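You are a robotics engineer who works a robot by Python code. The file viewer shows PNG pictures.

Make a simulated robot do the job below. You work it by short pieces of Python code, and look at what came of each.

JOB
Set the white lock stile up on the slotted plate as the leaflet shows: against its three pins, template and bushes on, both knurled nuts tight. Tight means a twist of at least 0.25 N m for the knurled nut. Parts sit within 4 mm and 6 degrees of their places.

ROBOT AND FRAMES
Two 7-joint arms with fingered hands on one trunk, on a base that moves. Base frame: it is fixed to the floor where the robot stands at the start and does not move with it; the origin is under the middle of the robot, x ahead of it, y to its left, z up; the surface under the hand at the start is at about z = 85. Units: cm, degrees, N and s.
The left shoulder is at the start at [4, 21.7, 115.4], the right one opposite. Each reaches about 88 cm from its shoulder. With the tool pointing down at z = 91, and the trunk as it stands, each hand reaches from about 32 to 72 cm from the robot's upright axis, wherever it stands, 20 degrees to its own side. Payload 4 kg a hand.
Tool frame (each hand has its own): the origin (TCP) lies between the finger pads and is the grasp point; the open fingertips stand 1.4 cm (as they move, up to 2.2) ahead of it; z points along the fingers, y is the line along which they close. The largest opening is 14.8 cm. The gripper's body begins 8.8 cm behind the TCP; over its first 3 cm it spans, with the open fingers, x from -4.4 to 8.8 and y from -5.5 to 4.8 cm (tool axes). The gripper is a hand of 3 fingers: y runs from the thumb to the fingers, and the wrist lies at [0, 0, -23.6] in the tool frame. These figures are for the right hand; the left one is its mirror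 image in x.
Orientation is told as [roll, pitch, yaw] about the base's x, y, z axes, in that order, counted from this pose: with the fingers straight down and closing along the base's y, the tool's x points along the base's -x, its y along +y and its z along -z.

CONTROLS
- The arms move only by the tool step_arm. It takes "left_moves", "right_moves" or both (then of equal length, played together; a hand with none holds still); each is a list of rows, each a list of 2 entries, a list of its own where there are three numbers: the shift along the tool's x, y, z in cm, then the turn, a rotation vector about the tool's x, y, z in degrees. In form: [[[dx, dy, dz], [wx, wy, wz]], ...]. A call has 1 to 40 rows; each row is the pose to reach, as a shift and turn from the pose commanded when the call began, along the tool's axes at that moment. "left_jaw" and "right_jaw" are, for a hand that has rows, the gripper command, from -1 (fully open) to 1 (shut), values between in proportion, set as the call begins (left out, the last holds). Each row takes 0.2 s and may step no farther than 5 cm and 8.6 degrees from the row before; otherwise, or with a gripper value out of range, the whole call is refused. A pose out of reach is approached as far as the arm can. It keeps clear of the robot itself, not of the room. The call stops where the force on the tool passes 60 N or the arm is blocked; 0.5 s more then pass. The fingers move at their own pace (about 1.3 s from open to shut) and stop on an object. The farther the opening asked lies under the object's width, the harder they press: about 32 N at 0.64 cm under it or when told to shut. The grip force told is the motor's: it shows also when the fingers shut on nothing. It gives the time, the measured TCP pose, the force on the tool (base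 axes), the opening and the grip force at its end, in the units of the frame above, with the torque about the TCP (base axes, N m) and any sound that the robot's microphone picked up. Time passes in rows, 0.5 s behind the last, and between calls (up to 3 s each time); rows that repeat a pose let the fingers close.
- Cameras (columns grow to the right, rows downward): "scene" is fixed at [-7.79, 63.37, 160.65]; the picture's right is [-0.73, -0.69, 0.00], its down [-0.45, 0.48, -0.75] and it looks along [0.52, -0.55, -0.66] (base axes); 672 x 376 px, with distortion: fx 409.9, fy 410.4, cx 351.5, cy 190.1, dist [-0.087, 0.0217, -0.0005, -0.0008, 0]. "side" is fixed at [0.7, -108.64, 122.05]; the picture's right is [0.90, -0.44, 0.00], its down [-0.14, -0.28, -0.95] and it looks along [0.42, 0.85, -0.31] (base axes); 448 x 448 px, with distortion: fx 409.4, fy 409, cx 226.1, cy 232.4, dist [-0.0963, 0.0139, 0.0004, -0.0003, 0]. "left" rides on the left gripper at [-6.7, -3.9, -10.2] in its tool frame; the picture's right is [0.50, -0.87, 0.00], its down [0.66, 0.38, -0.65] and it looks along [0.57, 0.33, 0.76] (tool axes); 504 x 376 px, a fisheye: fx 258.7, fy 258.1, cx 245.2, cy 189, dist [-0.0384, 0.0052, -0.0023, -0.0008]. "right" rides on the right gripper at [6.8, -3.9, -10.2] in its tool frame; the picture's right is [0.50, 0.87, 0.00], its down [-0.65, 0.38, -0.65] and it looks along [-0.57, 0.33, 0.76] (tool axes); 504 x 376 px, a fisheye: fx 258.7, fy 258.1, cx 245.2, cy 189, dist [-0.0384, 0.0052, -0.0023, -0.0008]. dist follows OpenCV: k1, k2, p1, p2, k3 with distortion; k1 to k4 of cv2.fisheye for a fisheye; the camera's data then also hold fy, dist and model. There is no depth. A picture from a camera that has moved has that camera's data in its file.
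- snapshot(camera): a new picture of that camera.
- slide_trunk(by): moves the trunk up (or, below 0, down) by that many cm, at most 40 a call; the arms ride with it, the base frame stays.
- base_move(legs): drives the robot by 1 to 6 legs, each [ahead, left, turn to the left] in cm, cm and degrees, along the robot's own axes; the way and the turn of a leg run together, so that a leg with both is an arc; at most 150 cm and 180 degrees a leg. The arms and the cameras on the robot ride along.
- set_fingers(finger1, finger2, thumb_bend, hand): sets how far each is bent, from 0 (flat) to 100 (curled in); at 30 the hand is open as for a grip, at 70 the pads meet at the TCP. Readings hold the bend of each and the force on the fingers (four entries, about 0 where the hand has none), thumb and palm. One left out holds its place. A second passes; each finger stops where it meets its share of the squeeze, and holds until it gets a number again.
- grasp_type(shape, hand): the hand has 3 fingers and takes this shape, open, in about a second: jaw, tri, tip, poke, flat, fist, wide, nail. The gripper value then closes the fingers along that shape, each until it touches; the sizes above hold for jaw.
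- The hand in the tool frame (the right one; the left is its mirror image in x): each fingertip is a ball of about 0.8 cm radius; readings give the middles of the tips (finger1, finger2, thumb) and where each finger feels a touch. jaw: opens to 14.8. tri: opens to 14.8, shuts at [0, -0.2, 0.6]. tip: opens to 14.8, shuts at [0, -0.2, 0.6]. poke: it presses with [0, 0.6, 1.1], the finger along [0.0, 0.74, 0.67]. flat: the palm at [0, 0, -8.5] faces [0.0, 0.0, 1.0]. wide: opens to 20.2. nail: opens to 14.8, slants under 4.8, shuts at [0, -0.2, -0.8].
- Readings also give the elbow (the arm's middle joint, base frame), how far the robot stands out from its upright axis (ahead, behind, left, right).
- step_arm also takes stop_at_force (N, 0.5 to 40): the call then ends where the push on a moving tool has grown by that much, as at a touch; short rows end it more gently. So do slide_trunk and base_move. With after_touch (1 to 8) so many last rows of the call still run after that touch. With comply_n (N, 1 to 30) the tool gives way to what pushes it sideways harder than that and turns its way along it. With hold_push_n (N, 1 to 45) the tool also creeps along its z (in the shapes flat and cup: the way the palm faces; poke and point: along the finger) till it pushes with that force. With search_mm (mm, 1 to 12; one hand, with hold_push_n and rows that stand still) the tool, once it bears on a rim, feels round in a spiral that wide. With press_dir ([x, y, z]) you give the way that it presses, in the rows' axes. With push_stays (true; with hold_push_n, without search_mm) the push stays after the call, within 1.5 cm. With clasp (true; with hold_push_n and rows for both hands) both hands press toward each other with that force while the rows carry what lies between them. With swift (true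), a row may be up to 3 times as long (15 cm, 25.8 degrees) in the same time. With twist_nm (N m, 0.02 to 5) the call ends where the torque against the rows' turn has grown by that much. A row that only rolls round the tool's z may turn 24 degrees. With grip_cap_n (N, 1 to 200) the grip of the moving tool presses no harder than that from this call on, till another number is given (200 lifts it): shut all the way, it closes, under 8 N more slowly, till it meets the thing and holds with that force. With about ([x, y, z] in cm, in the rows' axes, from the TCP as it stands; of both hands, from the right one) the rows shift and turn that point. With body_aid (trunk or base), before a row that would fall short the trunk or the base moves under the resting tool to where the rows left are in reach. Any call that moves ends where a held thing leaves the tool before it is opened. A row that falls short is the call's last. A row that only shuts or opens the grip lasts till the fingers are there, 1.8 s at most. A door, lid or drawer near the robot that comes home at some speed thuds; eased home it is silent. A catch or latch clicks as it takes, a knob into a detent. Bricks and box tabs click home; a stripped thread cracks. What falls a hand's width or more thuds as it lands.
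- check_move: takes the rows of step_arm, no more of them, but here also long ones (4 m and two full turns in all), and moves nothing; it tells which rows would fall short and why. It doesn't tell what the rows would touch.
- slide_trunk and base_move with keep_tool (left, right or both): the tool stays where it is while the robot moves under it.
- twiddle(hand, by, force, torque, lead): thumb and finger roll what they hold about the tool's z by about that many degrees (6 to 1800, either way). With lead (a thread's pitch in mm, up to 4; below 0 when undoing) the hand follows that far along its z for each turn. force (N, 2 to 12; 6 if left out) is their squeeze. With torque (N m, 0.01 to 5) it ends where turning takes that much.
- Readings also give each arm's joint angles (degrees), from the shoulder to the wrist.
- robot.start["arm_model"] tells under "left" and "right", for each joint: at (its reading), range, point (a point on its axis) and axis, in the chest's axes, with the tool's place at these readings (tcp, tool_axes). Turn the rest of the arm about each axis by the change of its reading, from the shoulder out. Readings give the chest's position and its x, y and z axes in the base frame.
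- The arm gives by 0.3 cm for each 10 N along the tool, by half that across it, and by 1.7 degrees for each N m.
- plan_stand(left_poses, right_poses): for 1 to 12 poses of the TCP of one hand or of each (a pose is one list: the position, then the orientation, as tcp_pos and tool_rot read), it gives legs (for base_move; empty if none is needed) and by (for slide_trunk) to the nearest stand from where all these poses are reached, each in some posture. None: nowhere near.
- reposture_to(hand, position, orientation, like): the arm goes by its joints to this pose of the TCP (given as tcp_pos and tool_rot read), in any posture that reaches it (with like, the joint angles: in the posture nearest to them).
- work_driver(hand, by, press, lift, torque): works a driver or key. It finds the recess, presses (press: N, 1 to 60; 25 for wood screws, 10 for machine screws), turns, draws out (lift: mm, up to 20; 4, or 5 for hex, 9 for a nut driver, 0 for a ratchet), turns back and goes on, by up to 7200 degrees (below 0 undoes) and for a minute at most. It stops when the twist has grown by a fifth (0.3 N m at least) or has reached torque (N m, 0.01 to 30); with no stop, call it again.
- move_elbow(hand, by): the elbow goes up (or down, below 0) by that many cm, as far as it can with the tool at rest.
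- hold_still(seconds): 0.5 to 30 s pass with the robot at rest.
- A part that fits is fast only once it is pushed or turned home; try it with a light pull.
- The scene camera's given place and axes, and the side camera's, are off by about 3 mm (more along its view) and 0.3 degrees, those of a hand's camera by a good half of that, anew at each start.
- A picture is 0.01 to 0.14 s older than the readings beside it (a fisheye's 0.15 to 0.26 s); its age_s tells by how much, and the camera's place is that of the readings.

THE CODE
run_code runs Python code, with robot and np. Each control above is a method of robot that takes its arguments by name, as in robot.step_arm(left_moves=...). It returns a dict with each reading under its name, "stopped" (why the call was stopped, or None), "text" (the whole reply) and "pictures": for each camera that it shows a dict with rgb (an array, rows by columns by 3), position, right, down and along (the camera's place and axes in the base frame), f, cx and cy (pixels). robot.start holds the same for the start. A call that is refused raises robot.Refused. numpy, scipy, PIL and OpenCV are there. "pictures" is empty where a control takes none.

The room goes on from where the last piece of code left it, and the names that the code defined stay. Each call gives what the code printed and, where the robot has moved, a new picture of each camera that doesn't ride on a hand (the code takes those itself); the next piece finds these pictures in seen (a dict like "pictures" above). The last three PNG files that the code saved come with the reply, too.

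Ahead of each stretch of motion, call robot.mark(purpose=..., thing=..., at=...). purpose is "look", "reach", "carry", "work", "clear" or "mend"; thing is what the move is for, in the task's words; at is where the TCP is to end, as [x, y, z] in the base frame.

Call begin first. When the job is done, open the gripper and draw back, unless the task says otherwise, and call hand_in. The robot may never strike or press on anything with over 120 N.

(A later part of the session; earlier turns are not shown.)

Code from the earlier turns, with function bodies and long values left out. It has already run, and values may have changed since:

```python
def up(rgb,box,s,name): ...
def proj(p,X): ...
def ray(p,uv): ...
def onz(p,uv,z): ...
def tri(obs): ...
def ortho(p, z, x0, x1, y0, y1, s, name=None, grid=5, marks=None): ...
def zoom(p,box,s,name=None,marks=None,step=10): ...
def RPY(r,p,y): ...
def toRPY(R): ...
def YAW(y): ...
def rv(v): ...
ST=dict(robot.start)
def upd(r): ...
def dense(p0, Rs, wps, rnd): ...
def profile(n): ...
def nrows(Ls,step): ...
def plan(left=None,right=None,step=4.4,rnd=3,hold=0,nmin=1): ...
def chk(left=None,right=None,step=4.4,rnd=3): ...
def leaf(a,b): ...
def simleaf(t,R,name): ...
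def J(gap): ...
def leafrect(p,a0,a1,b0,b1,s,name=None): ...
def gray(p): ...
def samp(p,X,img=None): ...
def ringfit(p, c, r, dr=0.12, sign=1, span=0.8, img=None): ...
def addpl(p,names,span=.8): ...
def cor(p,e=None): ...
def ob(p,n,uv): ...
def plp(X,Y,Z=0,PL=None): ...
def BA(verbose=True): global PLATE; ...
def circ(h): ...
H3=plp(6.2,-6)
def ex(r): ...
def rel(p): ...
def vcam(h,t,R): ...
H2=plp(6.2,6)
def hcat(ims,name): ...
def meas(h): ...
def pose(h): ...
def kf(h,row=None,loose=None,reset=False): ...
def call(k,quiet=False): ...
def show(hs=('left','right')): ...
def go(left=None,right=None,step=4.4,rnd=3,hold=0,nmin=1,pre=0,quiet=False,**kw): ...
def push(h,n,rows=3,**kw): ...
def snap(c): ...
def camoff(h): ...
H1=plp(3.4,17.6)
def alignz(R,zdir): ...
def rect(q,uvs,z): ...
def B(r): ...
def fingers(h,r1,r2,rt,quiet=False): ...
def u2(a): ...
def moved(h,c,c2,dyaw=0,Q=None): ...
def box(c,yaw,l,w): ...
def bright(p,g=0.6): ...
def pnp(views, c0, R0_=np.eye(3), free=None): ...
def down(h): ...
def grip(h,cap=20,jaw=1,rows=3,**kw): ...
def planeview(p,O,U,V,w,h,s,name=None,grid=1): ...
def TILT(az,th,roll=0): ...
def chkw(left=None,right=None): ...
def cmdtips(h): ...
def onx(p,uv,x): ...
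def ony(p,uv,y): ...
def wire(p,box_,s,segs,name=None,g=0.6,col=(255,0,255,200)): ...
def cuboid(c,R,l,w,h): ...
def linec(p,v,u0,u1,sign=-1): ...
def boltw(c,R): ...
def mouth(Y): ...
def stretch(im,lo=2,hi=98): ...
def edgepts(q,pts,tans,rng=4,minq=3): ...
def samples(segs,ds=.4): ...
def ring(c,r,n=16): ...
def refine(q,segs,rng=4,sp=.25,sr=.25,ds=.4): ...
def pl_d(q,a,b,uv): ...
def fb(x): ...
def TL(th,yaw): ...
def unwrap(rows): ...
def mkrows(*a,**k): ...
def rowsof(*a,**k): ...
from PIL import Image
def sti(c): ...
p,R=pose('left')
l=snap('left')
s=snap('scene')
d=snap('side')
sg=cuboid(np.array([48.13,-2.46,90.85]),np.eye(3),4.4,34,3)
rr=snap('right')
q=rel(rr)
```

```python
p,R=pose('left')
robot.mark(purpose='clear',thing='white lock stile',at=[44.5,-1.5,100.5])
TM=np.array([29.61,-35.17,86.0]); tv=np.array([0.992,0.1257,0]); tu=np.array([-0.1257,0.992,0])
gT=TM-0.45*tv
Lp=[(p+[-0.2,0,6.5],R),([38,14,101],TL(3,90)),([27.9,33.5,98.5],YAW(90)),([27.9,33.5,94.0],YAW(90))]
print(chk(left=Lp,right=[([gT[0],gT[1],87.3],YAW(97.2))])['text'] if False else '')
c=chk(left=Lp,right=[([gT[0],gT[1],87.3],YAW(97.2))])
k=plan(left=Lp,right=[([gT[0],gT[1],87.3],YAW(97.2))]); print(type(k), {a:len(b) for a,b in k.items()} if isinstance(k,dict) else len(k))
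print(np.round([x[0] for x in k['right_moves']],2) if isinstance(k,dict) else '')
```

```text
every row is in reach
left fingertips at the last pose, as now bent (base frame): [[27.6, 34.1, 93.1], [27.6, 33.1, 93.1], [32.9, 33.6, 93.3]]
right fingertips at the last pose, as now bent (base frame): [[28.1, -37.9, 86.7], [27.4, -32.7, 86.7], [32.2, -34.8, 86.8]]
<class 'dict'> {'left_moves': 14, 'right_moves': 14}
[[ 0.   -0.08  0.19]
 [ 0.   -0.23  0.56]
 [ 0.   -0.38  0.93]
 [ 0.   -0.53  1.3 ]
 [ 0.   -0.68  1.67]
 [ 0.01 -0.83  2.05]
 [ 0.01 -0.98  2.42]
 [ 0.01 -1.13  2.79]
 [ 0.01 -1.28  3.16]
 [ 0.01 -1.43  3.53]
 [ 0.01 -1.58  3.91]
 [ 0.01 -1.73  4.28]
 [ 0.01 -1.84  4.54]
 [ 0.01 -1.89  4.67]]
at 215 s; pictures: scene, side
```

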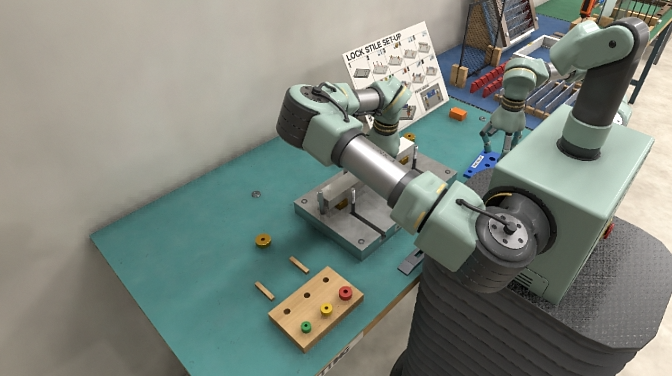

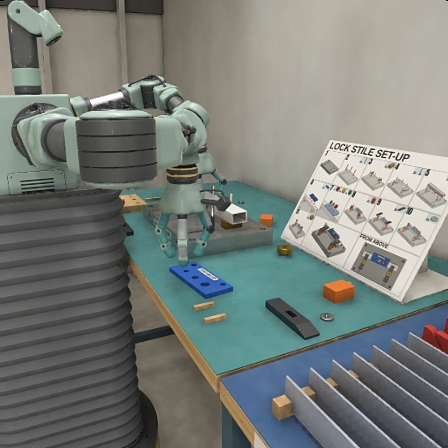

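```python
robot.mark(purpose='clear',thing='white lock stile',at=[27.9,33.5,94.0])
r=go(left=Lp,right=[([gT[0],gT[1],87.3],YAW(97.2))],pre=3,left_jaw=J(10),right_jaw=J(11.3))
l=snap('left'); rr=snap('right'); s=snap('scene'); d=snap('side')
hcat([Image.fromarray(l['rgb']).resize((756,564),Image.LANCZOS),Image.fromarray(rr['rgb']).resize((756,564),Image.LANCZOS)],'h.png')
sg=cuboid(np.array([48.13,-2.46,90.85]),np.eye(3),4.4,34,3)
a=wire(cor(s),(300,130,440,230),7,sg,'a.png')
```

```text
left est [28.07 33.49 93.96] [ 0.3  0.3 90.1] pos [28.13, 33.48, 93.94] F [0.2, 0.3, -0.5] T [0.03, 0.0, 0.0] gap 10.05 grip 0.1
   tips [[-5.01, 2.98, 0.66], [5.09, 2.89, 0.55], [-0.05, -5.76, 0.55]] ff [0.0, 0.0, 0.0, 0.0, 0.1, 0.0] q [122.5, 79.2, -120.2, 144.1, -117.5, 104.3, 30.4] elb [12.63, 56.91, 119.33]
right est [ 29.23 -35.15  87.29] [ 0.1  0.1 97. ] pos [29.3, -35.06, 87.27] F [0.0, -0.2, 0.9] T [-0.03, 0.0, 0.02] gap 10.95 grip 0.0
   tips [[5.52, 3.17, 0.7], [-5.44, 3.2, 0.66], [-0.01, -6.51, 0.57]] ff [0.0, 0.0, 0.0, 0.0, 0.0, 0.0] q [98.9, 80.7, -110.6, 140.1, -128.0, 97.8, 23.0] elb [12.54, -57.47, 115.63]
at 221 s; pictures: scene, side, h.png, a.png
```

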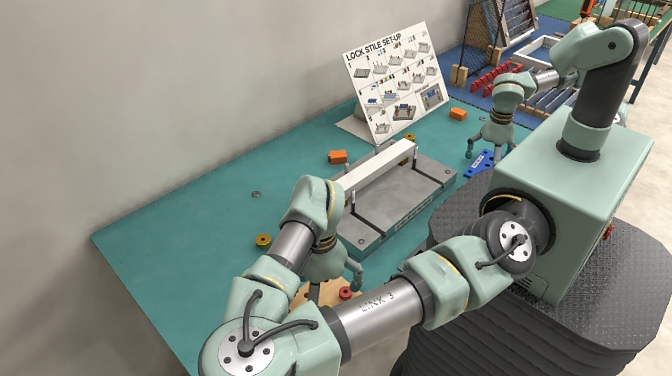

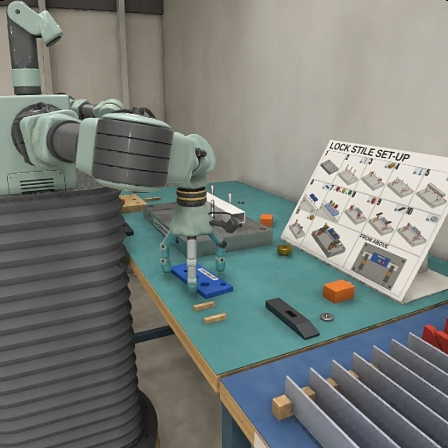

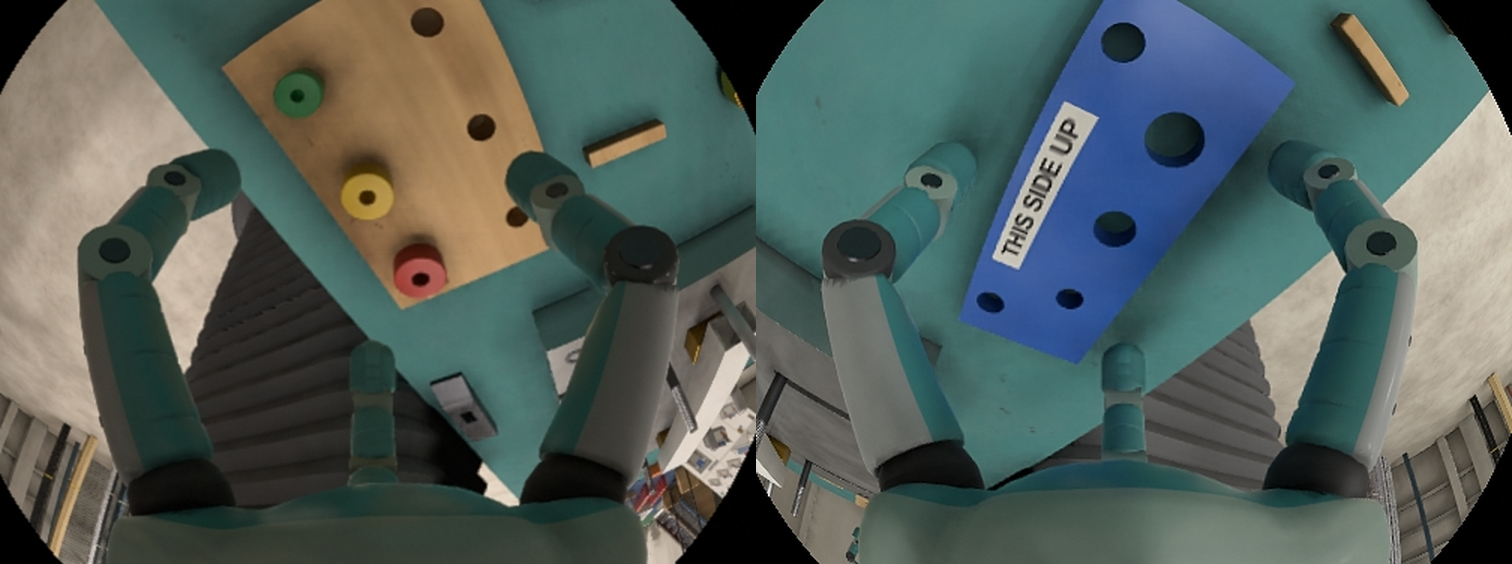

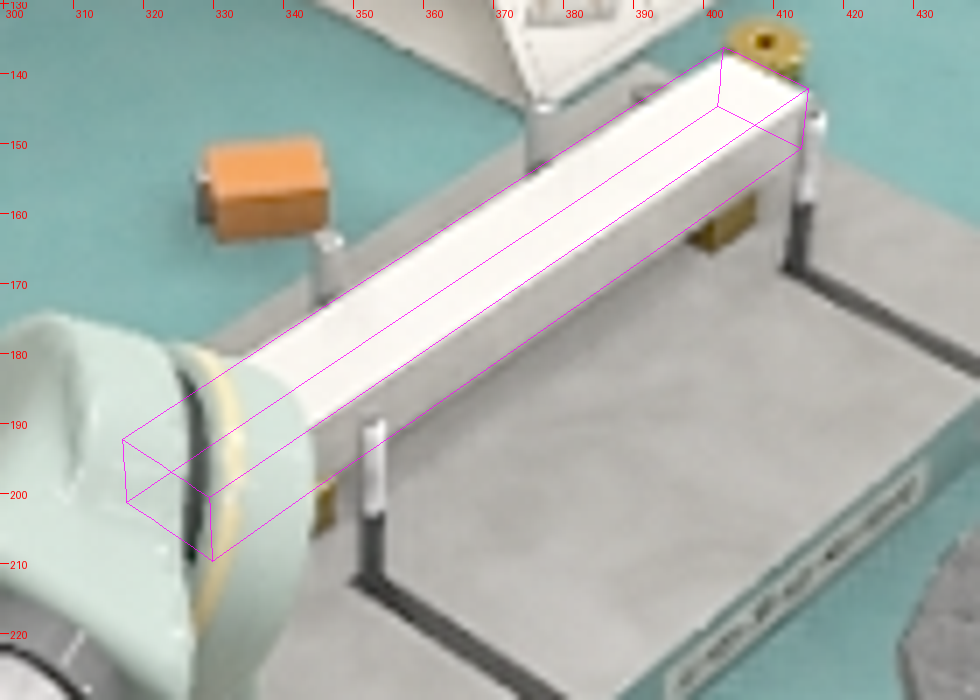

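```python
q=rel(rr)
THOLES={'PL':((3.0,6.0),0.65),'PR':((3.0,-6.0),0.65),'G':((0,4),0.6),'Y':((0,0),0.8),'R':((0,-4),1.0)}
def tfit(q,c,R,keys=THOLES.keys(),span=0.8):
    obs=[]
    for k_ in keys:
        (X,Y),r0=THOLES[k_]; w=c+R@np.array([X,Y,0])
        f=ringfit(q,w,r0,sign=1,span=span); obs.append(((X,Y,0),f[1])); print(k_,f[0].round(2),f[1].round(1),round(f[2],2))
    return obs
Rt=rv([0,0,7.2])
obs=tfit(q,TM,Rt)
print(pnp([(q,obs)],TM,Rt))
robot.mark(purpose='reach',thing='template',at=[29.2,-35.2,86.5])
r=go(right=[([gT[0],gT[1],86.2],YAW(97.2))],step=0.25,stop_at_force=2,right_jaw=J(11.3),grip_cap_n=16)
```

```text
PL [ 31.89 -28.96  86.  ] [155.9 201.5] 0.8
PR [ 33.42 -40.79  86.  ] [245.2  27.5] 0.85
G [ 29.16 -31.33  86.  ] [208.7 199. ] 0.83
Y [ 29.67 -35.25  86.  ] [238.9 152.6] 0.75
R [ 30.19 -39.2   86.  ] [279.1  93. ] 0.73
ctr [ 29.67 -35.23  85.97] rotvec [-0.4 -0.3  0.3] res 0.2
(array([ 29.66718145, -35.23262545,  85.96652606]), array([[ 0.99149914, -0.13002166, -0.00488123],
       [ 0.13005105,  0.9914874 ,  0.00628135],
       [ 0.00402297, -0.00686276,  0.99996836]]))
STOPPED stopped in row 6 (right hand): the force on the tool changed by as much as was asked; the commanded pose now l
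   right_touch [[5.78, 3.44, 1.43], None, None]
right est [ 29.17 -35.22  86.4 ] [ 0.  -0.1 97.3] pos [29.15, -35.23, 86.4] F [0.3, 0.1, 1.7] T [0.0, 0.01, -0.01] gap 11.16 grip 0.0
   tips [[5.62, 3.25, 0.53], [-5.58, 3.17, 0.61], [-0.01, -6.51, 0.57]] ff [0.5, 0.1, 0.0, 0.0, 0.0, 0.1] q [97.4, 81.0, -111.0, 140.0, -128.9, 96.0, 23.1] elb [12.7, -57.56, 115.54]
at 223 s; pictures: scene, side
```

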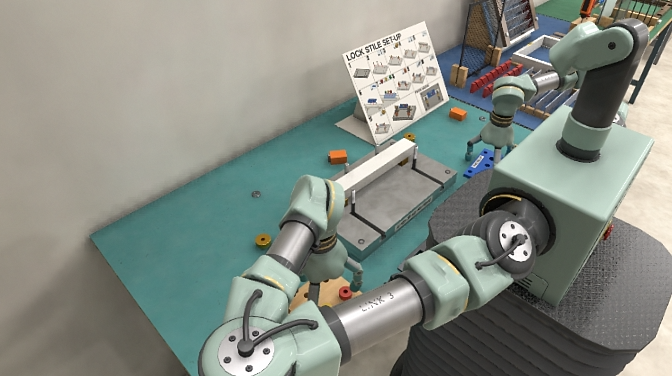

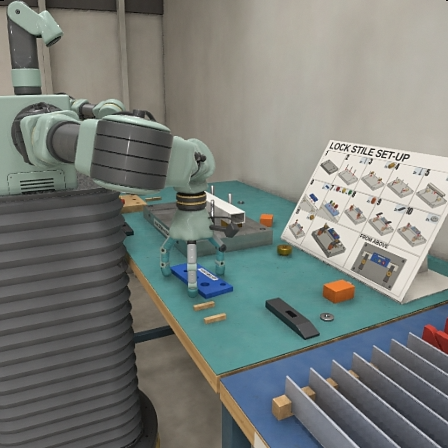

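```python
fingers('right',4.5,4.5,3.0)
print({k:ST[k] for k in ST if k.startswith('right') and k not in('right_joint angles',)})
rr=snap('right'); Image.fromarray(rr['rgb']).resize((1008,752),Image.LANCZOS).save('r.png')
```

```text
left_mean force [0.08, 0.07, -0.24]
   right_mean force [0.64, 0.27, 2.89]
   right_touch [[4.73, 2.29, 0.9], [-4.26, 2.19, 0.94], [-0.05, -4.14, 0.76]]
right est [ 29.17 -35.22  86.4 ] [ 0.  -0.1 97.3] pos [29.29, -35.14, 86.76] F [1.3, -0.5, 3.7] T [-0.06, 0.04, 0.03] gap 7.29 grip 14.9
   tips [[4.49, 2.89, 0.72], [-4.23, 2.77, 0.77], [0.02, -4.62, 0.78]] ff [8.1, 8.1, 0.0, 0.0, 12.6, 0.0] q [97.5, 81.0, -110.8, 139.9, -128.8, 96.1, 22.9] elb [12.7, -57.56, 115.54]
{'right_tcp_pos': [29.29, -35.14, 86.76], 'right_tool_rot': [0.0, -0.2, 97.5], 'right_ft_force': [1.3, -0.5, 3.7], 'right_wrist_torque': [-0.06, 0.04, 0.03], 'right_finger_gap': 7.29, 'right_grip_force': 14.9, 'right_shape': 'fingers', 'right_bend': [45.0, 47.0, 52.0], 'right_finger forces': [8.1, 8.1, 0.0, 0.0, 12.6, 0.0], 'right_fingertips': [[4.49, 2.89, 0.72], [-4.23, 2.77, 0.77], [0.02, -4.62, 0.78]], 'right_elbow': [12.7, -57.56, 115.54], "right joints allow a turn about the tool's z of": [150.0, -200.0], 'right_mean force': [0.64, 0.27, 2.89], 'right_touch': [[4.73, 2.29, 0.9], [-4.26, 2.19, 0.94], [-0.05, -4.14, 0.76]]}
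at 224 s; pictures: scene, side, r.png
```

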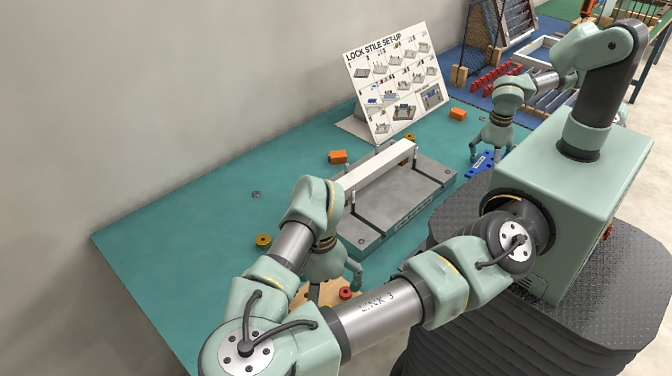

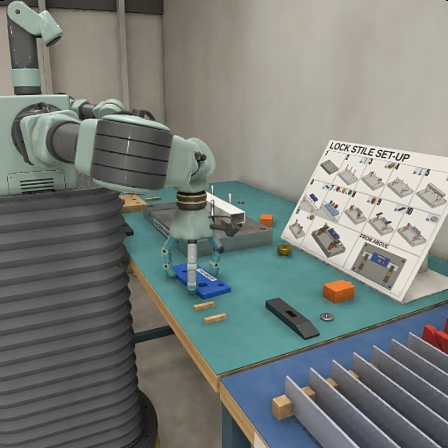

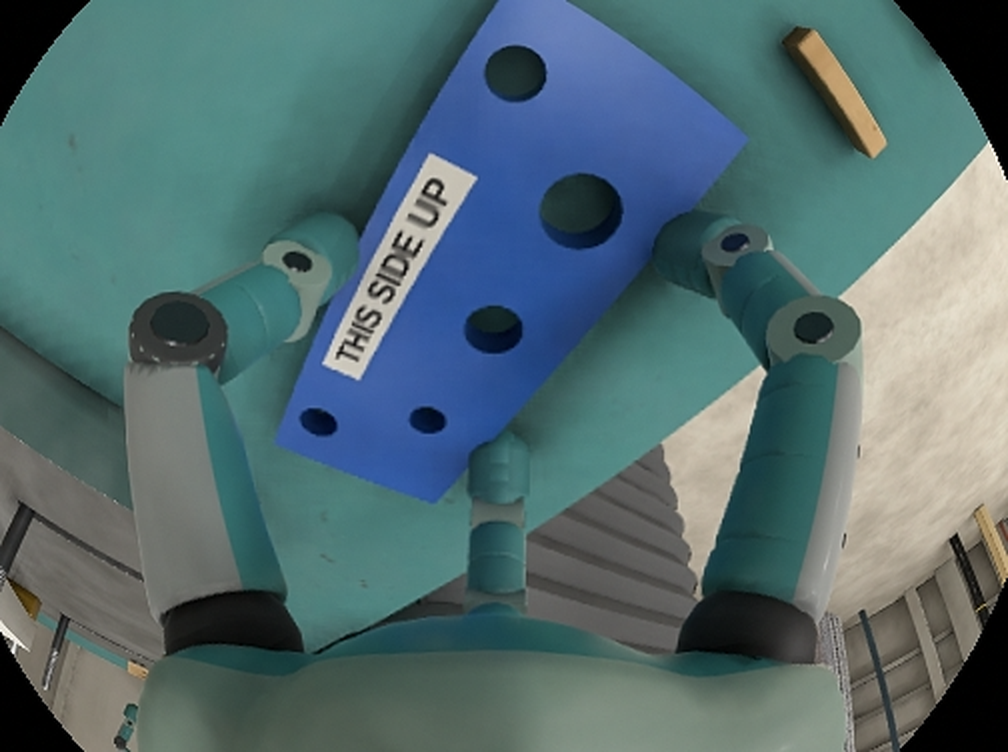

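```python
kf('right',reset=True)
def tfit(q,c,R,keys=None,span=0.8,it=2,quiet=False):
    keys=keys or list(THOLES)
    for i in range(it):
        obs=[]
        for k_ in keys:
            (X,Y),r0=THOLES[k_]; w=c+R@np.array([X,Y,0])
            f=ringfit(q,w,r0,sign=1,span=span if i==0 else 0.3); obs.append(((X,Y,0),f[1]))
        c,R=pnp([(q,obs)],c,R)
    return c,R
q=rel(rr); p,R=pose('right')
c,Rt=tfit(q,TM+[-0.45,0,0],rv([0,0,7.5]))
T_in=(R.T@(c-p),R.T@Rt); print(c,T_in[0],toRPY(R))
ql=rel(l)
BU={}
for n,c0,r0 in [('red',(27.7,28.0),1.4),('yellow',(27.7,33.5),1.2),('green',(27.7,39.0),1.0)]:
    f=ringfit(ql,np.array([*c0,88.94]),0.4,sign=1); print(n,f); BU[n]=f[0]
ortho(ql,88.94,24,31.5,25,42,60,'o.png',grid=1,marks=list(BU.values()))
```

```text
ctr [ 29.09 -35.3   85.78] rotvec [-0.4 -0.  -0.9] res 0.2
ctr [ 29.09 -35.29  85.77] rotvec [ 0.1 -0.1 -0.1] res 0.3
[ 29.08759673 -35.29349481  85.76688531] [0.12922856 0.22070677 0.99266965] [ 0.  -0.2 97.5]
red (array([27.77746146, 27.82070042, 88.94      ]), array([279.93727512, 185.88877433]), np.float64(0.8270145943415369))
yellow (array([27.77724492, 33.32958351, 88.94      ]), array([244.5137192 , 131.40474689]), np.float64(0.9010739404050224))
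green (array([27.79119599, 38.84005896, 88.94      ]), array([198.01583213,  63.41730174]), np.float64(0.35458791612111823))
at 224 s; pictures: o.png
```

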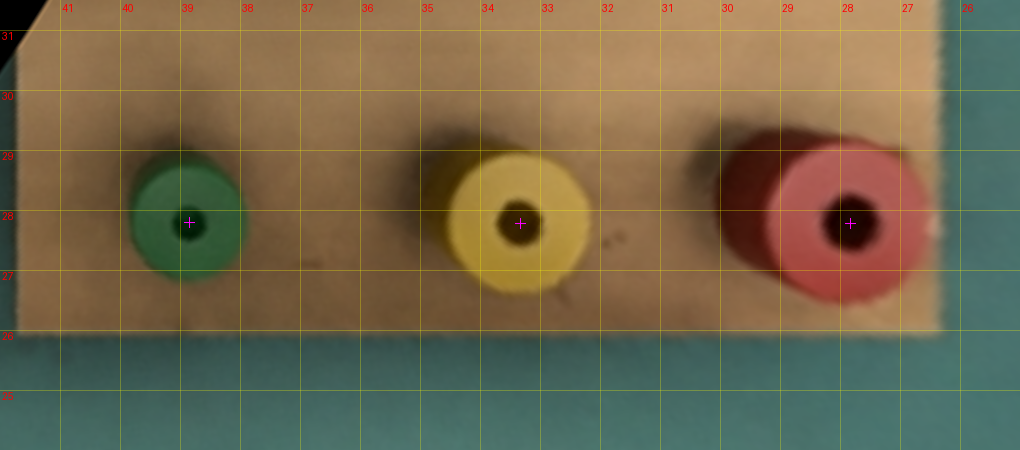

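```python
robot.mark(purpose='carry',thing='template',at=[47.8,-2.46,95.7])
p,R=pose('right')
r=go(right=[(p+[0,0,2.0],R)],step=0.8)
rr=snap('right'); q=rel(rr); p,R=pose('right')
c,Rt=tfit(q,p+R@T_in[0],R@T_in[1])
T_in=(R.T@(c-p),R.T@Rt); print(c,T_in[0],toRPY(R),Rt.round(3))
Image.fromarray(rr['rgb']).resize((1008,752),Image.LANCZOS).save('r.png')
d=snap('side'); zoom(cor(d),(150,235,245,305),10,'b.png')
```

```text
right_touch [[4.5, 2.37, 0.78], [-4.28, 2.3, 0.75], [0.1, -4.01, 0.82]]
right est [ 29.17 -35.09  88.59] [-0.  -0.3 97.4] pos [29.05, -35.05, 88.43] F [0.7, -0.2, -2.3] T [-0.04, 0.01, 0.02] gap 7.3 grip 11.8
   tips [[4.46, 3.0, 0.69], [-4.23, 2.77, 0.77], [0.02, -4.62, 0.78]] ff [6.1, 6.2, 0.1, 0.0, 12.2, 0.0] q [99.8, 81.7, -108.8, 140.8, -126.8, 99.7, 21.2] elb [12.12, -57.37, 115.92]
ctr [ 29.07 -35.19  88.01] rotvec [-0.9 -0.8  0.2] res 0.2
ctr [ 29.07 -35.19  88.02] rotvec [ 0.   0.1 -0. ] res 0.2
[ 29.07308462 -35.19398047  88.01937687] [0.09005896 0.10522859 0.56983761] [-2.17763736e-05 -2.52153110e-01  9.74478470e+01] [[ 0.993 -0.116 -0.014]
 [ 0.116  0.993  0.02 ]
 [ 0.011 -0.021  1.   ]]
at 225 s; pictures: scene, side, r.png, b.png
```

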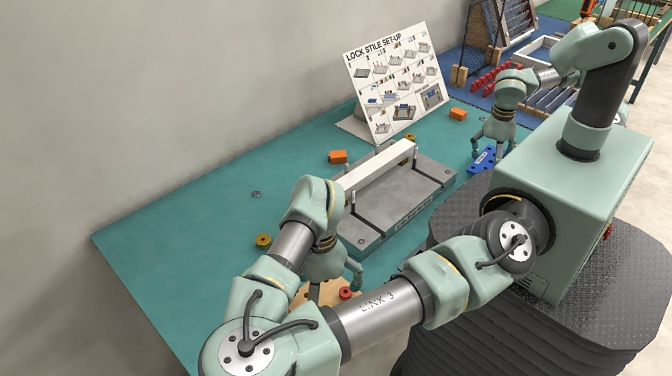

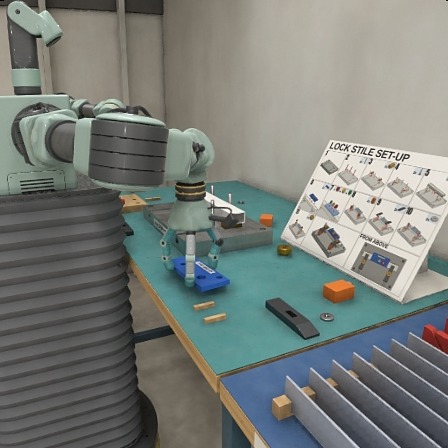

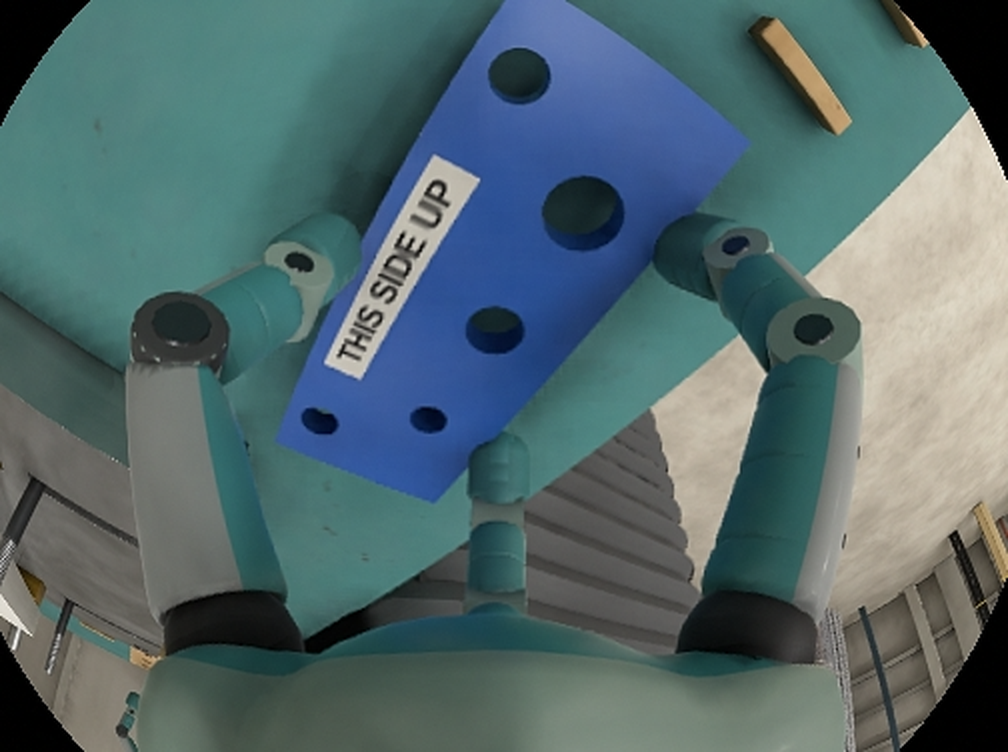

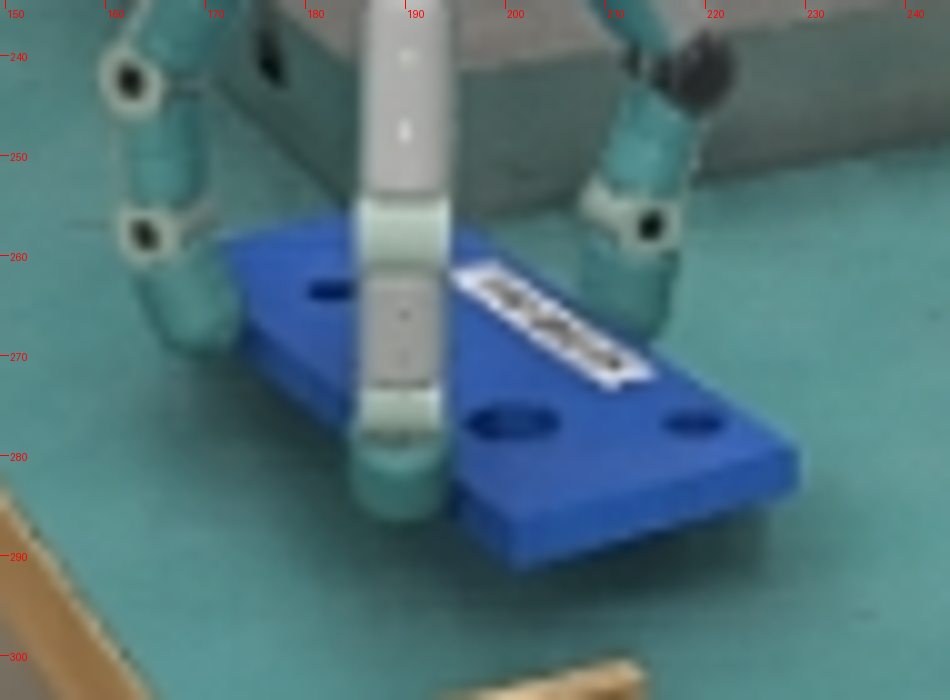

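```python
def held(h,inn,c,Rw):
    # tool pose that brings the held thing (inn = place and axes in the tool) to c,Rw
    R_=Rw@inn[1].T
    return (np.array(c,float)-R_@inn[0],R_)
I3=np.eye(3)
Rp=[held('right',T_in,[29.8,-33.5,96],rv([0,0,6])),held('right',T_in,[35.5,-16,99.6],rv([0,0,2])),held('right',T_in,[43,-4,99.2],I3),held('right',T_in,[45.2,-2.46,97.9],I3)]
Lp=[([27.78,33.33,91.5],YAW(90)),([27.78,33.33,89.05],YAW(90))]
chk(left=Lp,right=Rp)
robot.mark(purpose='carry',thing='template',at=[47.8,-2.46,95.7])
r=go(left=Lp,right=Rp,step=3.6,left_jaw=J(4.4))
rr=snap('right'); l=snap('left'); s=snap('scene'); d=snap('side')
Image.fromarray(rr['rgb']).resize((1008,752),Image.LANCZOS).save('r.png')
Image.fromarray(l['rgb']).resize((756,564),Image.LANCZOS).save('l.png')
```

```text
left hand would fall short: row 5, 6, 7, 8, 9, 10, 11, 12 (row 5: joint 4 at its end (1 is at the shoulder); short by 0.6 cm and 0.0 degrees; the last pose is in reach with the trunk moved by 5.0 cm; with body_aid the robot looks for a place from which the rows are in reach)
left fingertips at the last pose, as now bent (base frame): [[24.9, 38.3, 88.4], [24.9, 28.2, 88.4], [33.6, 33.3, 88.4]]
right fingertips at the last pose, as now bent (base frame): [[42.4, -7.0, 97.5], [42.5, 1.8, 97.7], [49.9, -2.4, 97.4]]
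left estimate reset [0.15 0.09 1.83] [-0.3  0.3  0.1]
right estimate reset [-3.5  -6.48 -0.14] [-0.1 -0.1  4.2]
   left hand out of reach, approached as far as the arm can row 5 (row 5: joint 4 at its end (1 is at the shoulder); short by 0.4 cm and 0.0 degrees)
   right_touch [[4.56, 2.44, 0.7], [-4.28, 2.3, 0.7], [-0.06, -4.04, 0.77]]
left est [28.05 33.5  92.46] [ 0.3  0.3 90.1] pos [28.05, 33.5, 92.46] F [-0.1, 0.2, -0.9] T [-0.01, -0.02, 0.0] gap 4.31 grip 0.1
   tips [[-2.6, 1.52, 0.58], [2.55, 1.47, 0.62], [0.0, -3.0, 0.62]] ff [0.1, 0.1, 0.0, 0.0, 0.1, 0.1] q [119.9, 79.2, -121.2, 144.3, -119.6, 101.8, 32.0] elb [13.07, 56.96, 118.79]
right est [ 32.45 -26.2   97.95] [ 0.5 -1.4 95. ] pos [32.45, -26.2, 97.95] F [-0.3, -0.5, -3.0] T [-0.01, 0.04, -0.01] gap 7.29 grip 12.4
   tips [[4.46, 3.0, 0.69], [-4.23, 2.77, 0.77], [0.02, -4.62, 0.78]] ff [5.9, 6.3, 0.0, 0.0, 12.2, 0.0] q [108.0, 63.0, -96.9, 138.7, -111.6, 108.0, 35.6] elb [22.34, -52.76, 120.97]
at 228 s; pictures: scene, side, r.png, l.png
```

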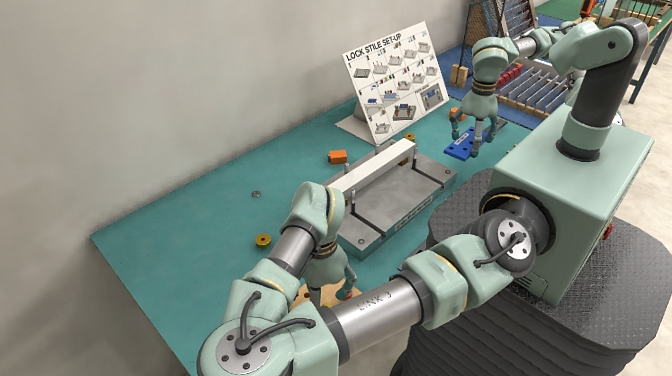

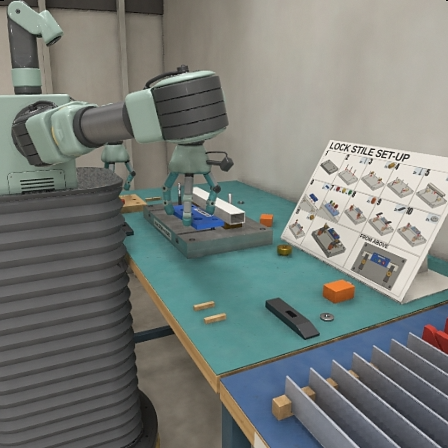

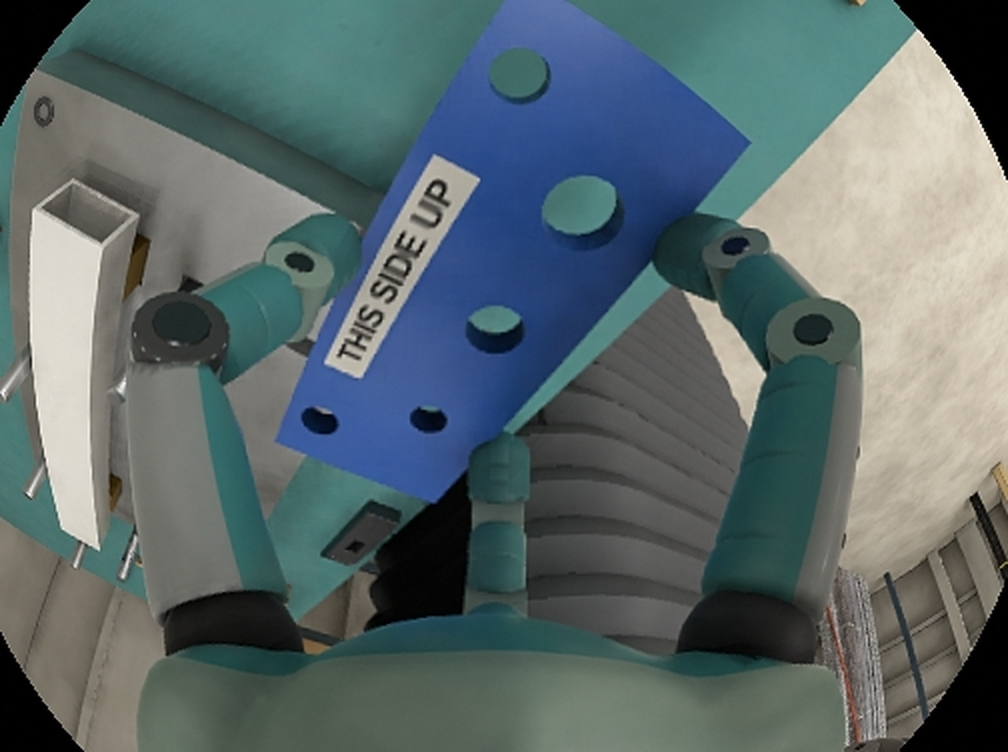

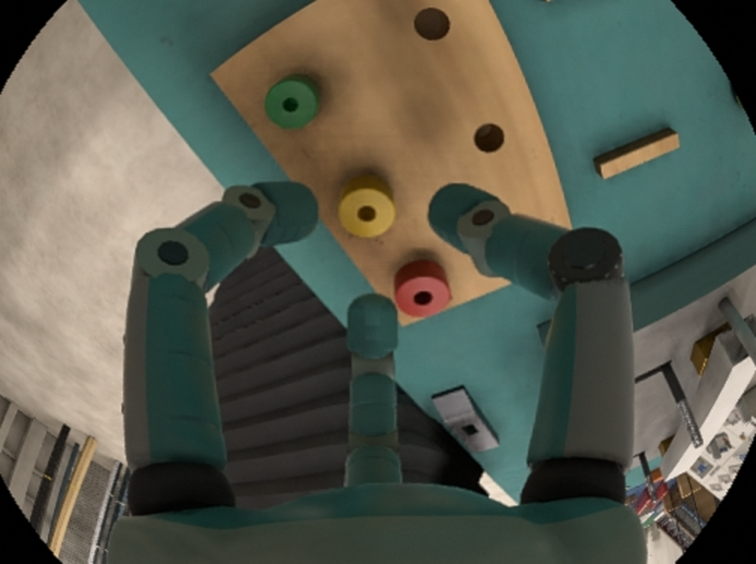

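```python
robot.mark(purpose='reach',thing='yellow bush',at=[27.78,33.33,89.05])
print(ST['chest position'],ST['trunk travel left (down, up)'])
r=robot.slide_trunk(by=6,keep_tool='both'); print(r['text'][:300]); upd(r)
kf('left',reset=True); kf('right',reset=True); show()
print(ST['chest position'])
Rp=[held('right',T_in,[35.8,-16,99.4],rv([0,0,2])),held('right',T_in,[43,-4,99.2],I3),held('right',T_in,[45.2,-2.46,97.9],I3)]
Lp=[([27.78,33.33,91.0],YAW(90)),([27.78,33.33,89.05],YAW(90))]
c=chk(left=Lp,right=Rp)
```

```text
[0.39, 0.06, 115.33] [-32.4, 18.2]
t: 229.3
left_tcp_pos: [28.26, 33.49, 92.53]
left_tool_rot: [0.4, 0.3, 90.1]
left_ft_force: [-0.4, 0.1, 0.2]
left_wrist_torque: [-0.03, -0.02, -0.01]
left_finger_gap: 4.31
left_grip_force: 0.0
left_shape: jaw
left_bend: [58.0, 58.0, 59.0]
left_finger forces: [0.0, 0.0, 0.0, 0.0, 0.0, 0.1]
left_finge
left est [28.26 33.49 92.53] [ 0.4  0.3 90.1] pos [28.26, 33.49, 92.53] F [-0.4, 0.1, 0.2] T [-0.03, -0.02, -0.01] gap 4.31 grip 0.0
   tips [[-2.6, 1.52, 0.58], [2.55, 1.47, 0.62], [0.0, -3.0, 0.62]] ff [0.0, 0.0, 0.0, 0.0, 0.0, 0.1] q [110.8, 77.8, -127.0, 143.4, -127.7, 91.3, 38.4] elb [14.25, 57.01, 122.98]
right est [ 32.4  -26.28  97.65] [ 0.6 -1.2 95. ] pos [32.4, -26.28, 97.65] F [0.4, 0.7, -2.8] T [0.02, 0.04, -0.01] gap 7.28 grip 12.1
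   tips [[4.46, 3.0, 0.69], [-4.23, 2.77, 0.77], [0.02, -4.62, 0.78]] ff [6.0, 6.3, 0.0, 0.1, 12.3, 0.0] q [100.1, 63.3, -101.7, 140.0, -119.5, 100.9, 40.0] elb [22.59, -53.02, 124.13]
[0.42, 0.01, 121.12]
every row is in reach
left fingertips at the last pose, as now bent (base frame): [[26.1, 35.9, 88.4], [26.1, 30.7, 88.4], [30.6, 33.3, 88.4]]
right fingertips at the last pose, as now bent (base frame): [[42.4, -6.9, 98.0], [42.4, 1.9, 98.2], [49.9, -2.3, 97.9]]
at 229 s; pictures: scene, side
```

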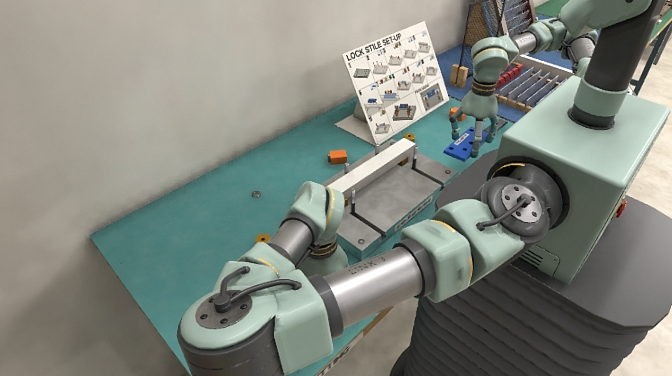

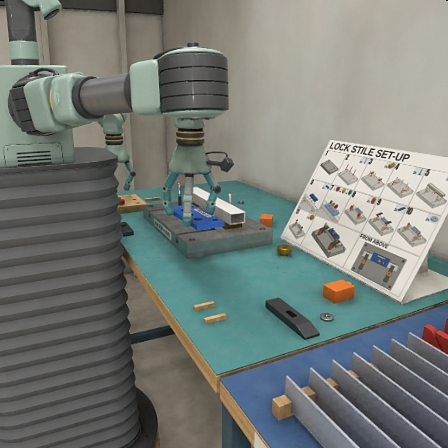

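```python
import io,contextlib
def ok(left=None,right=None,step=4.4,rnd=3):
    with contextlib.redirect_stdout(io.StringIO()):
        c=chk(left=left,right=right,step=step,rnd=rnd)
    t=c['text']
    if 'fall short' in t: print(t); return False
    return True
def go2(left=None,right=None,step=4.4,rnd=3,**kw):
    if not ok(left,right,max(step,1.5),rnd): raise RuntimeError('short')
    return go(left=left,right=right,step=step,rnd=rnd,**kw)
robot.mark(purpose='carry',thing='template',at=[47.8,-2.46,95.7])
r=go2(left=Lp,right=Rp,step=3.4)
rr=snap('right'); l=snap('left'); s=snap('scene'); d=snap('side')
Image.fromarray(rr['rgb']).resize((1008,752),Image.LANCZOS).save('r.png')
Image.fromarray(l['rgb']).resize((756,564),Image.LANCZOS).save('l.png')
```

```text
right_touch [[4.51, 2.42, 0.71], [-4.27, 2.29, 0.73], [0.05, -4.14, 0.89]]
left est [27.8  33.38 89.04] [ 0.1  0.1 90. ] pos [27.82, 33.42, 89.04] F [0.4, 0.8, -0.9] T [-0.02, -0.01, 0.02] gap 4.31 grip 0.1
   tips [[-2.6, 1.52, 0.58], [2.55, 1.47, 0.62], [0.0, -3.0, 0.62]] ff [0.0, 0.0, 0.1, 0.0, 0.1, 0.0] q [98.4, 76.8, -123.0, 142.9, -134.9, 87.8, 42.6] elb [15.11, 56.35, 121.68]
right est [45.28 -2.35 98.72] [ 0.6 -1.6 91. ] pos [45.26, -2.34, 98.83] F [0.3, -0.4, -1.8] T [-0.04, 0.04, 0.0] gap 7.26 grip 11.7
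   tips [[4.46, 3.0, 0.69], [-4.23, 2.77, 0.77], [0.01, -4.49, 0.73]] ff [5.8, 6.2, 0.0, 0.0, 12.1, 0.0] q [95.3, 18.6, -95.1, 103.6, -116.6, 101.0, 52.2] elb [39.56, -30.57, 124.68]
at 233 s; pictures: scene, side, r.png, l.png
```

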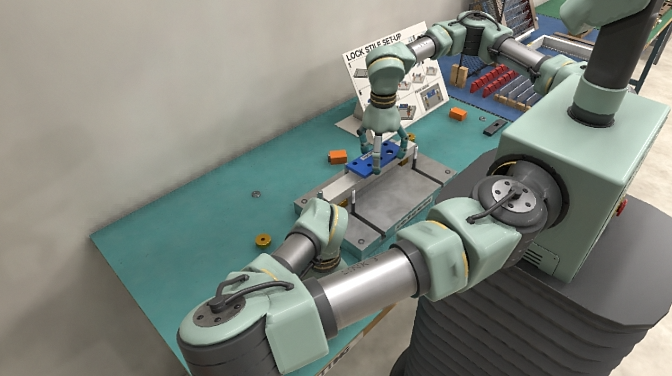

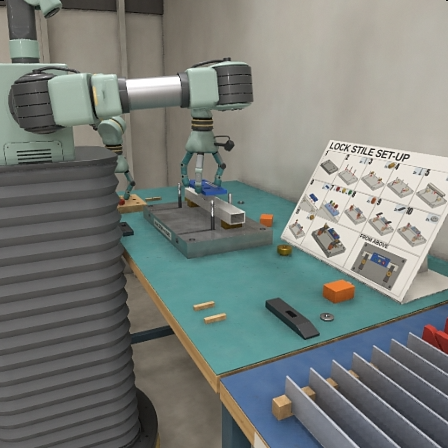

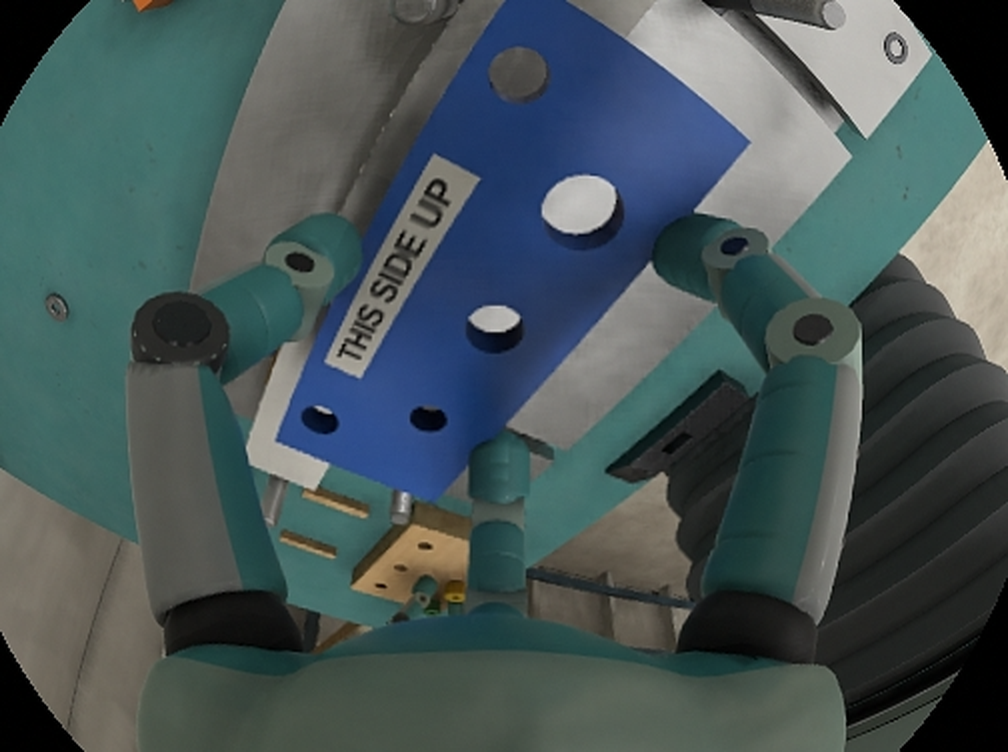

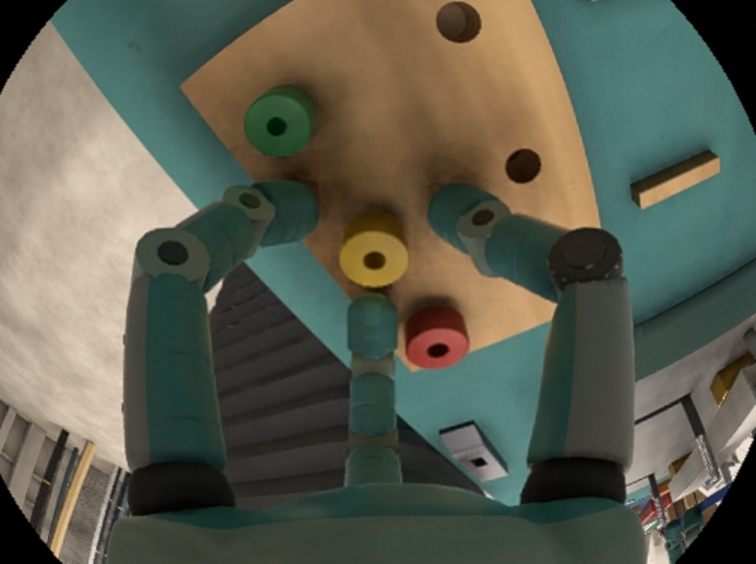

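```python
q=rel(rr); p,R=pose('right')
c,Rt=tfit(q,p+R@T_in[0],R@T_in[1]); print(c,Rt.round(3))
T_in=(R.T@(c-p),R.T@Rt)
def plsegs():
    sg=cuboid(np.array([44.73,-2.46,84.85]),np.eye(3),24,40,4)
    return sg
sg=plsegs()+cuboid(np.array([48.13,-2.46,90.85]),np.eye(3),4.4,34,3)
for H in (H1,H2,H3): sg+=ring(np.array([H[0],H[1],96.15]),0.6)
for y in (10.04,-14.96): sg+=ring(np.array([42.85,y,96.8]),0.5)
wire(q,(0,0,504,376),2.4,sg,'a.png')
wire(q,(170,0,300,70),8,sg,'b.png')
wire(cor(s),(310,130,430,200),9,sg,'c.png')
```

```text
ctr [ 45.78  -3.63 100.92] rotvec [-17.2   3.6   1.6] res 7.9
ctr [ 45.73  -4.15 101.28] rotvec [ -2.9 -13.6   4.6] res 6.5
[ 45.73207603  -4.15154851 101.27656477] [[ 0.981 -0.04  -0.19 ]
 [ 0.103  0.936  0.337]
 [ 0.165 -0.35   0.922]]
at 233 s; pictures: a.png, b.png, c.png
```

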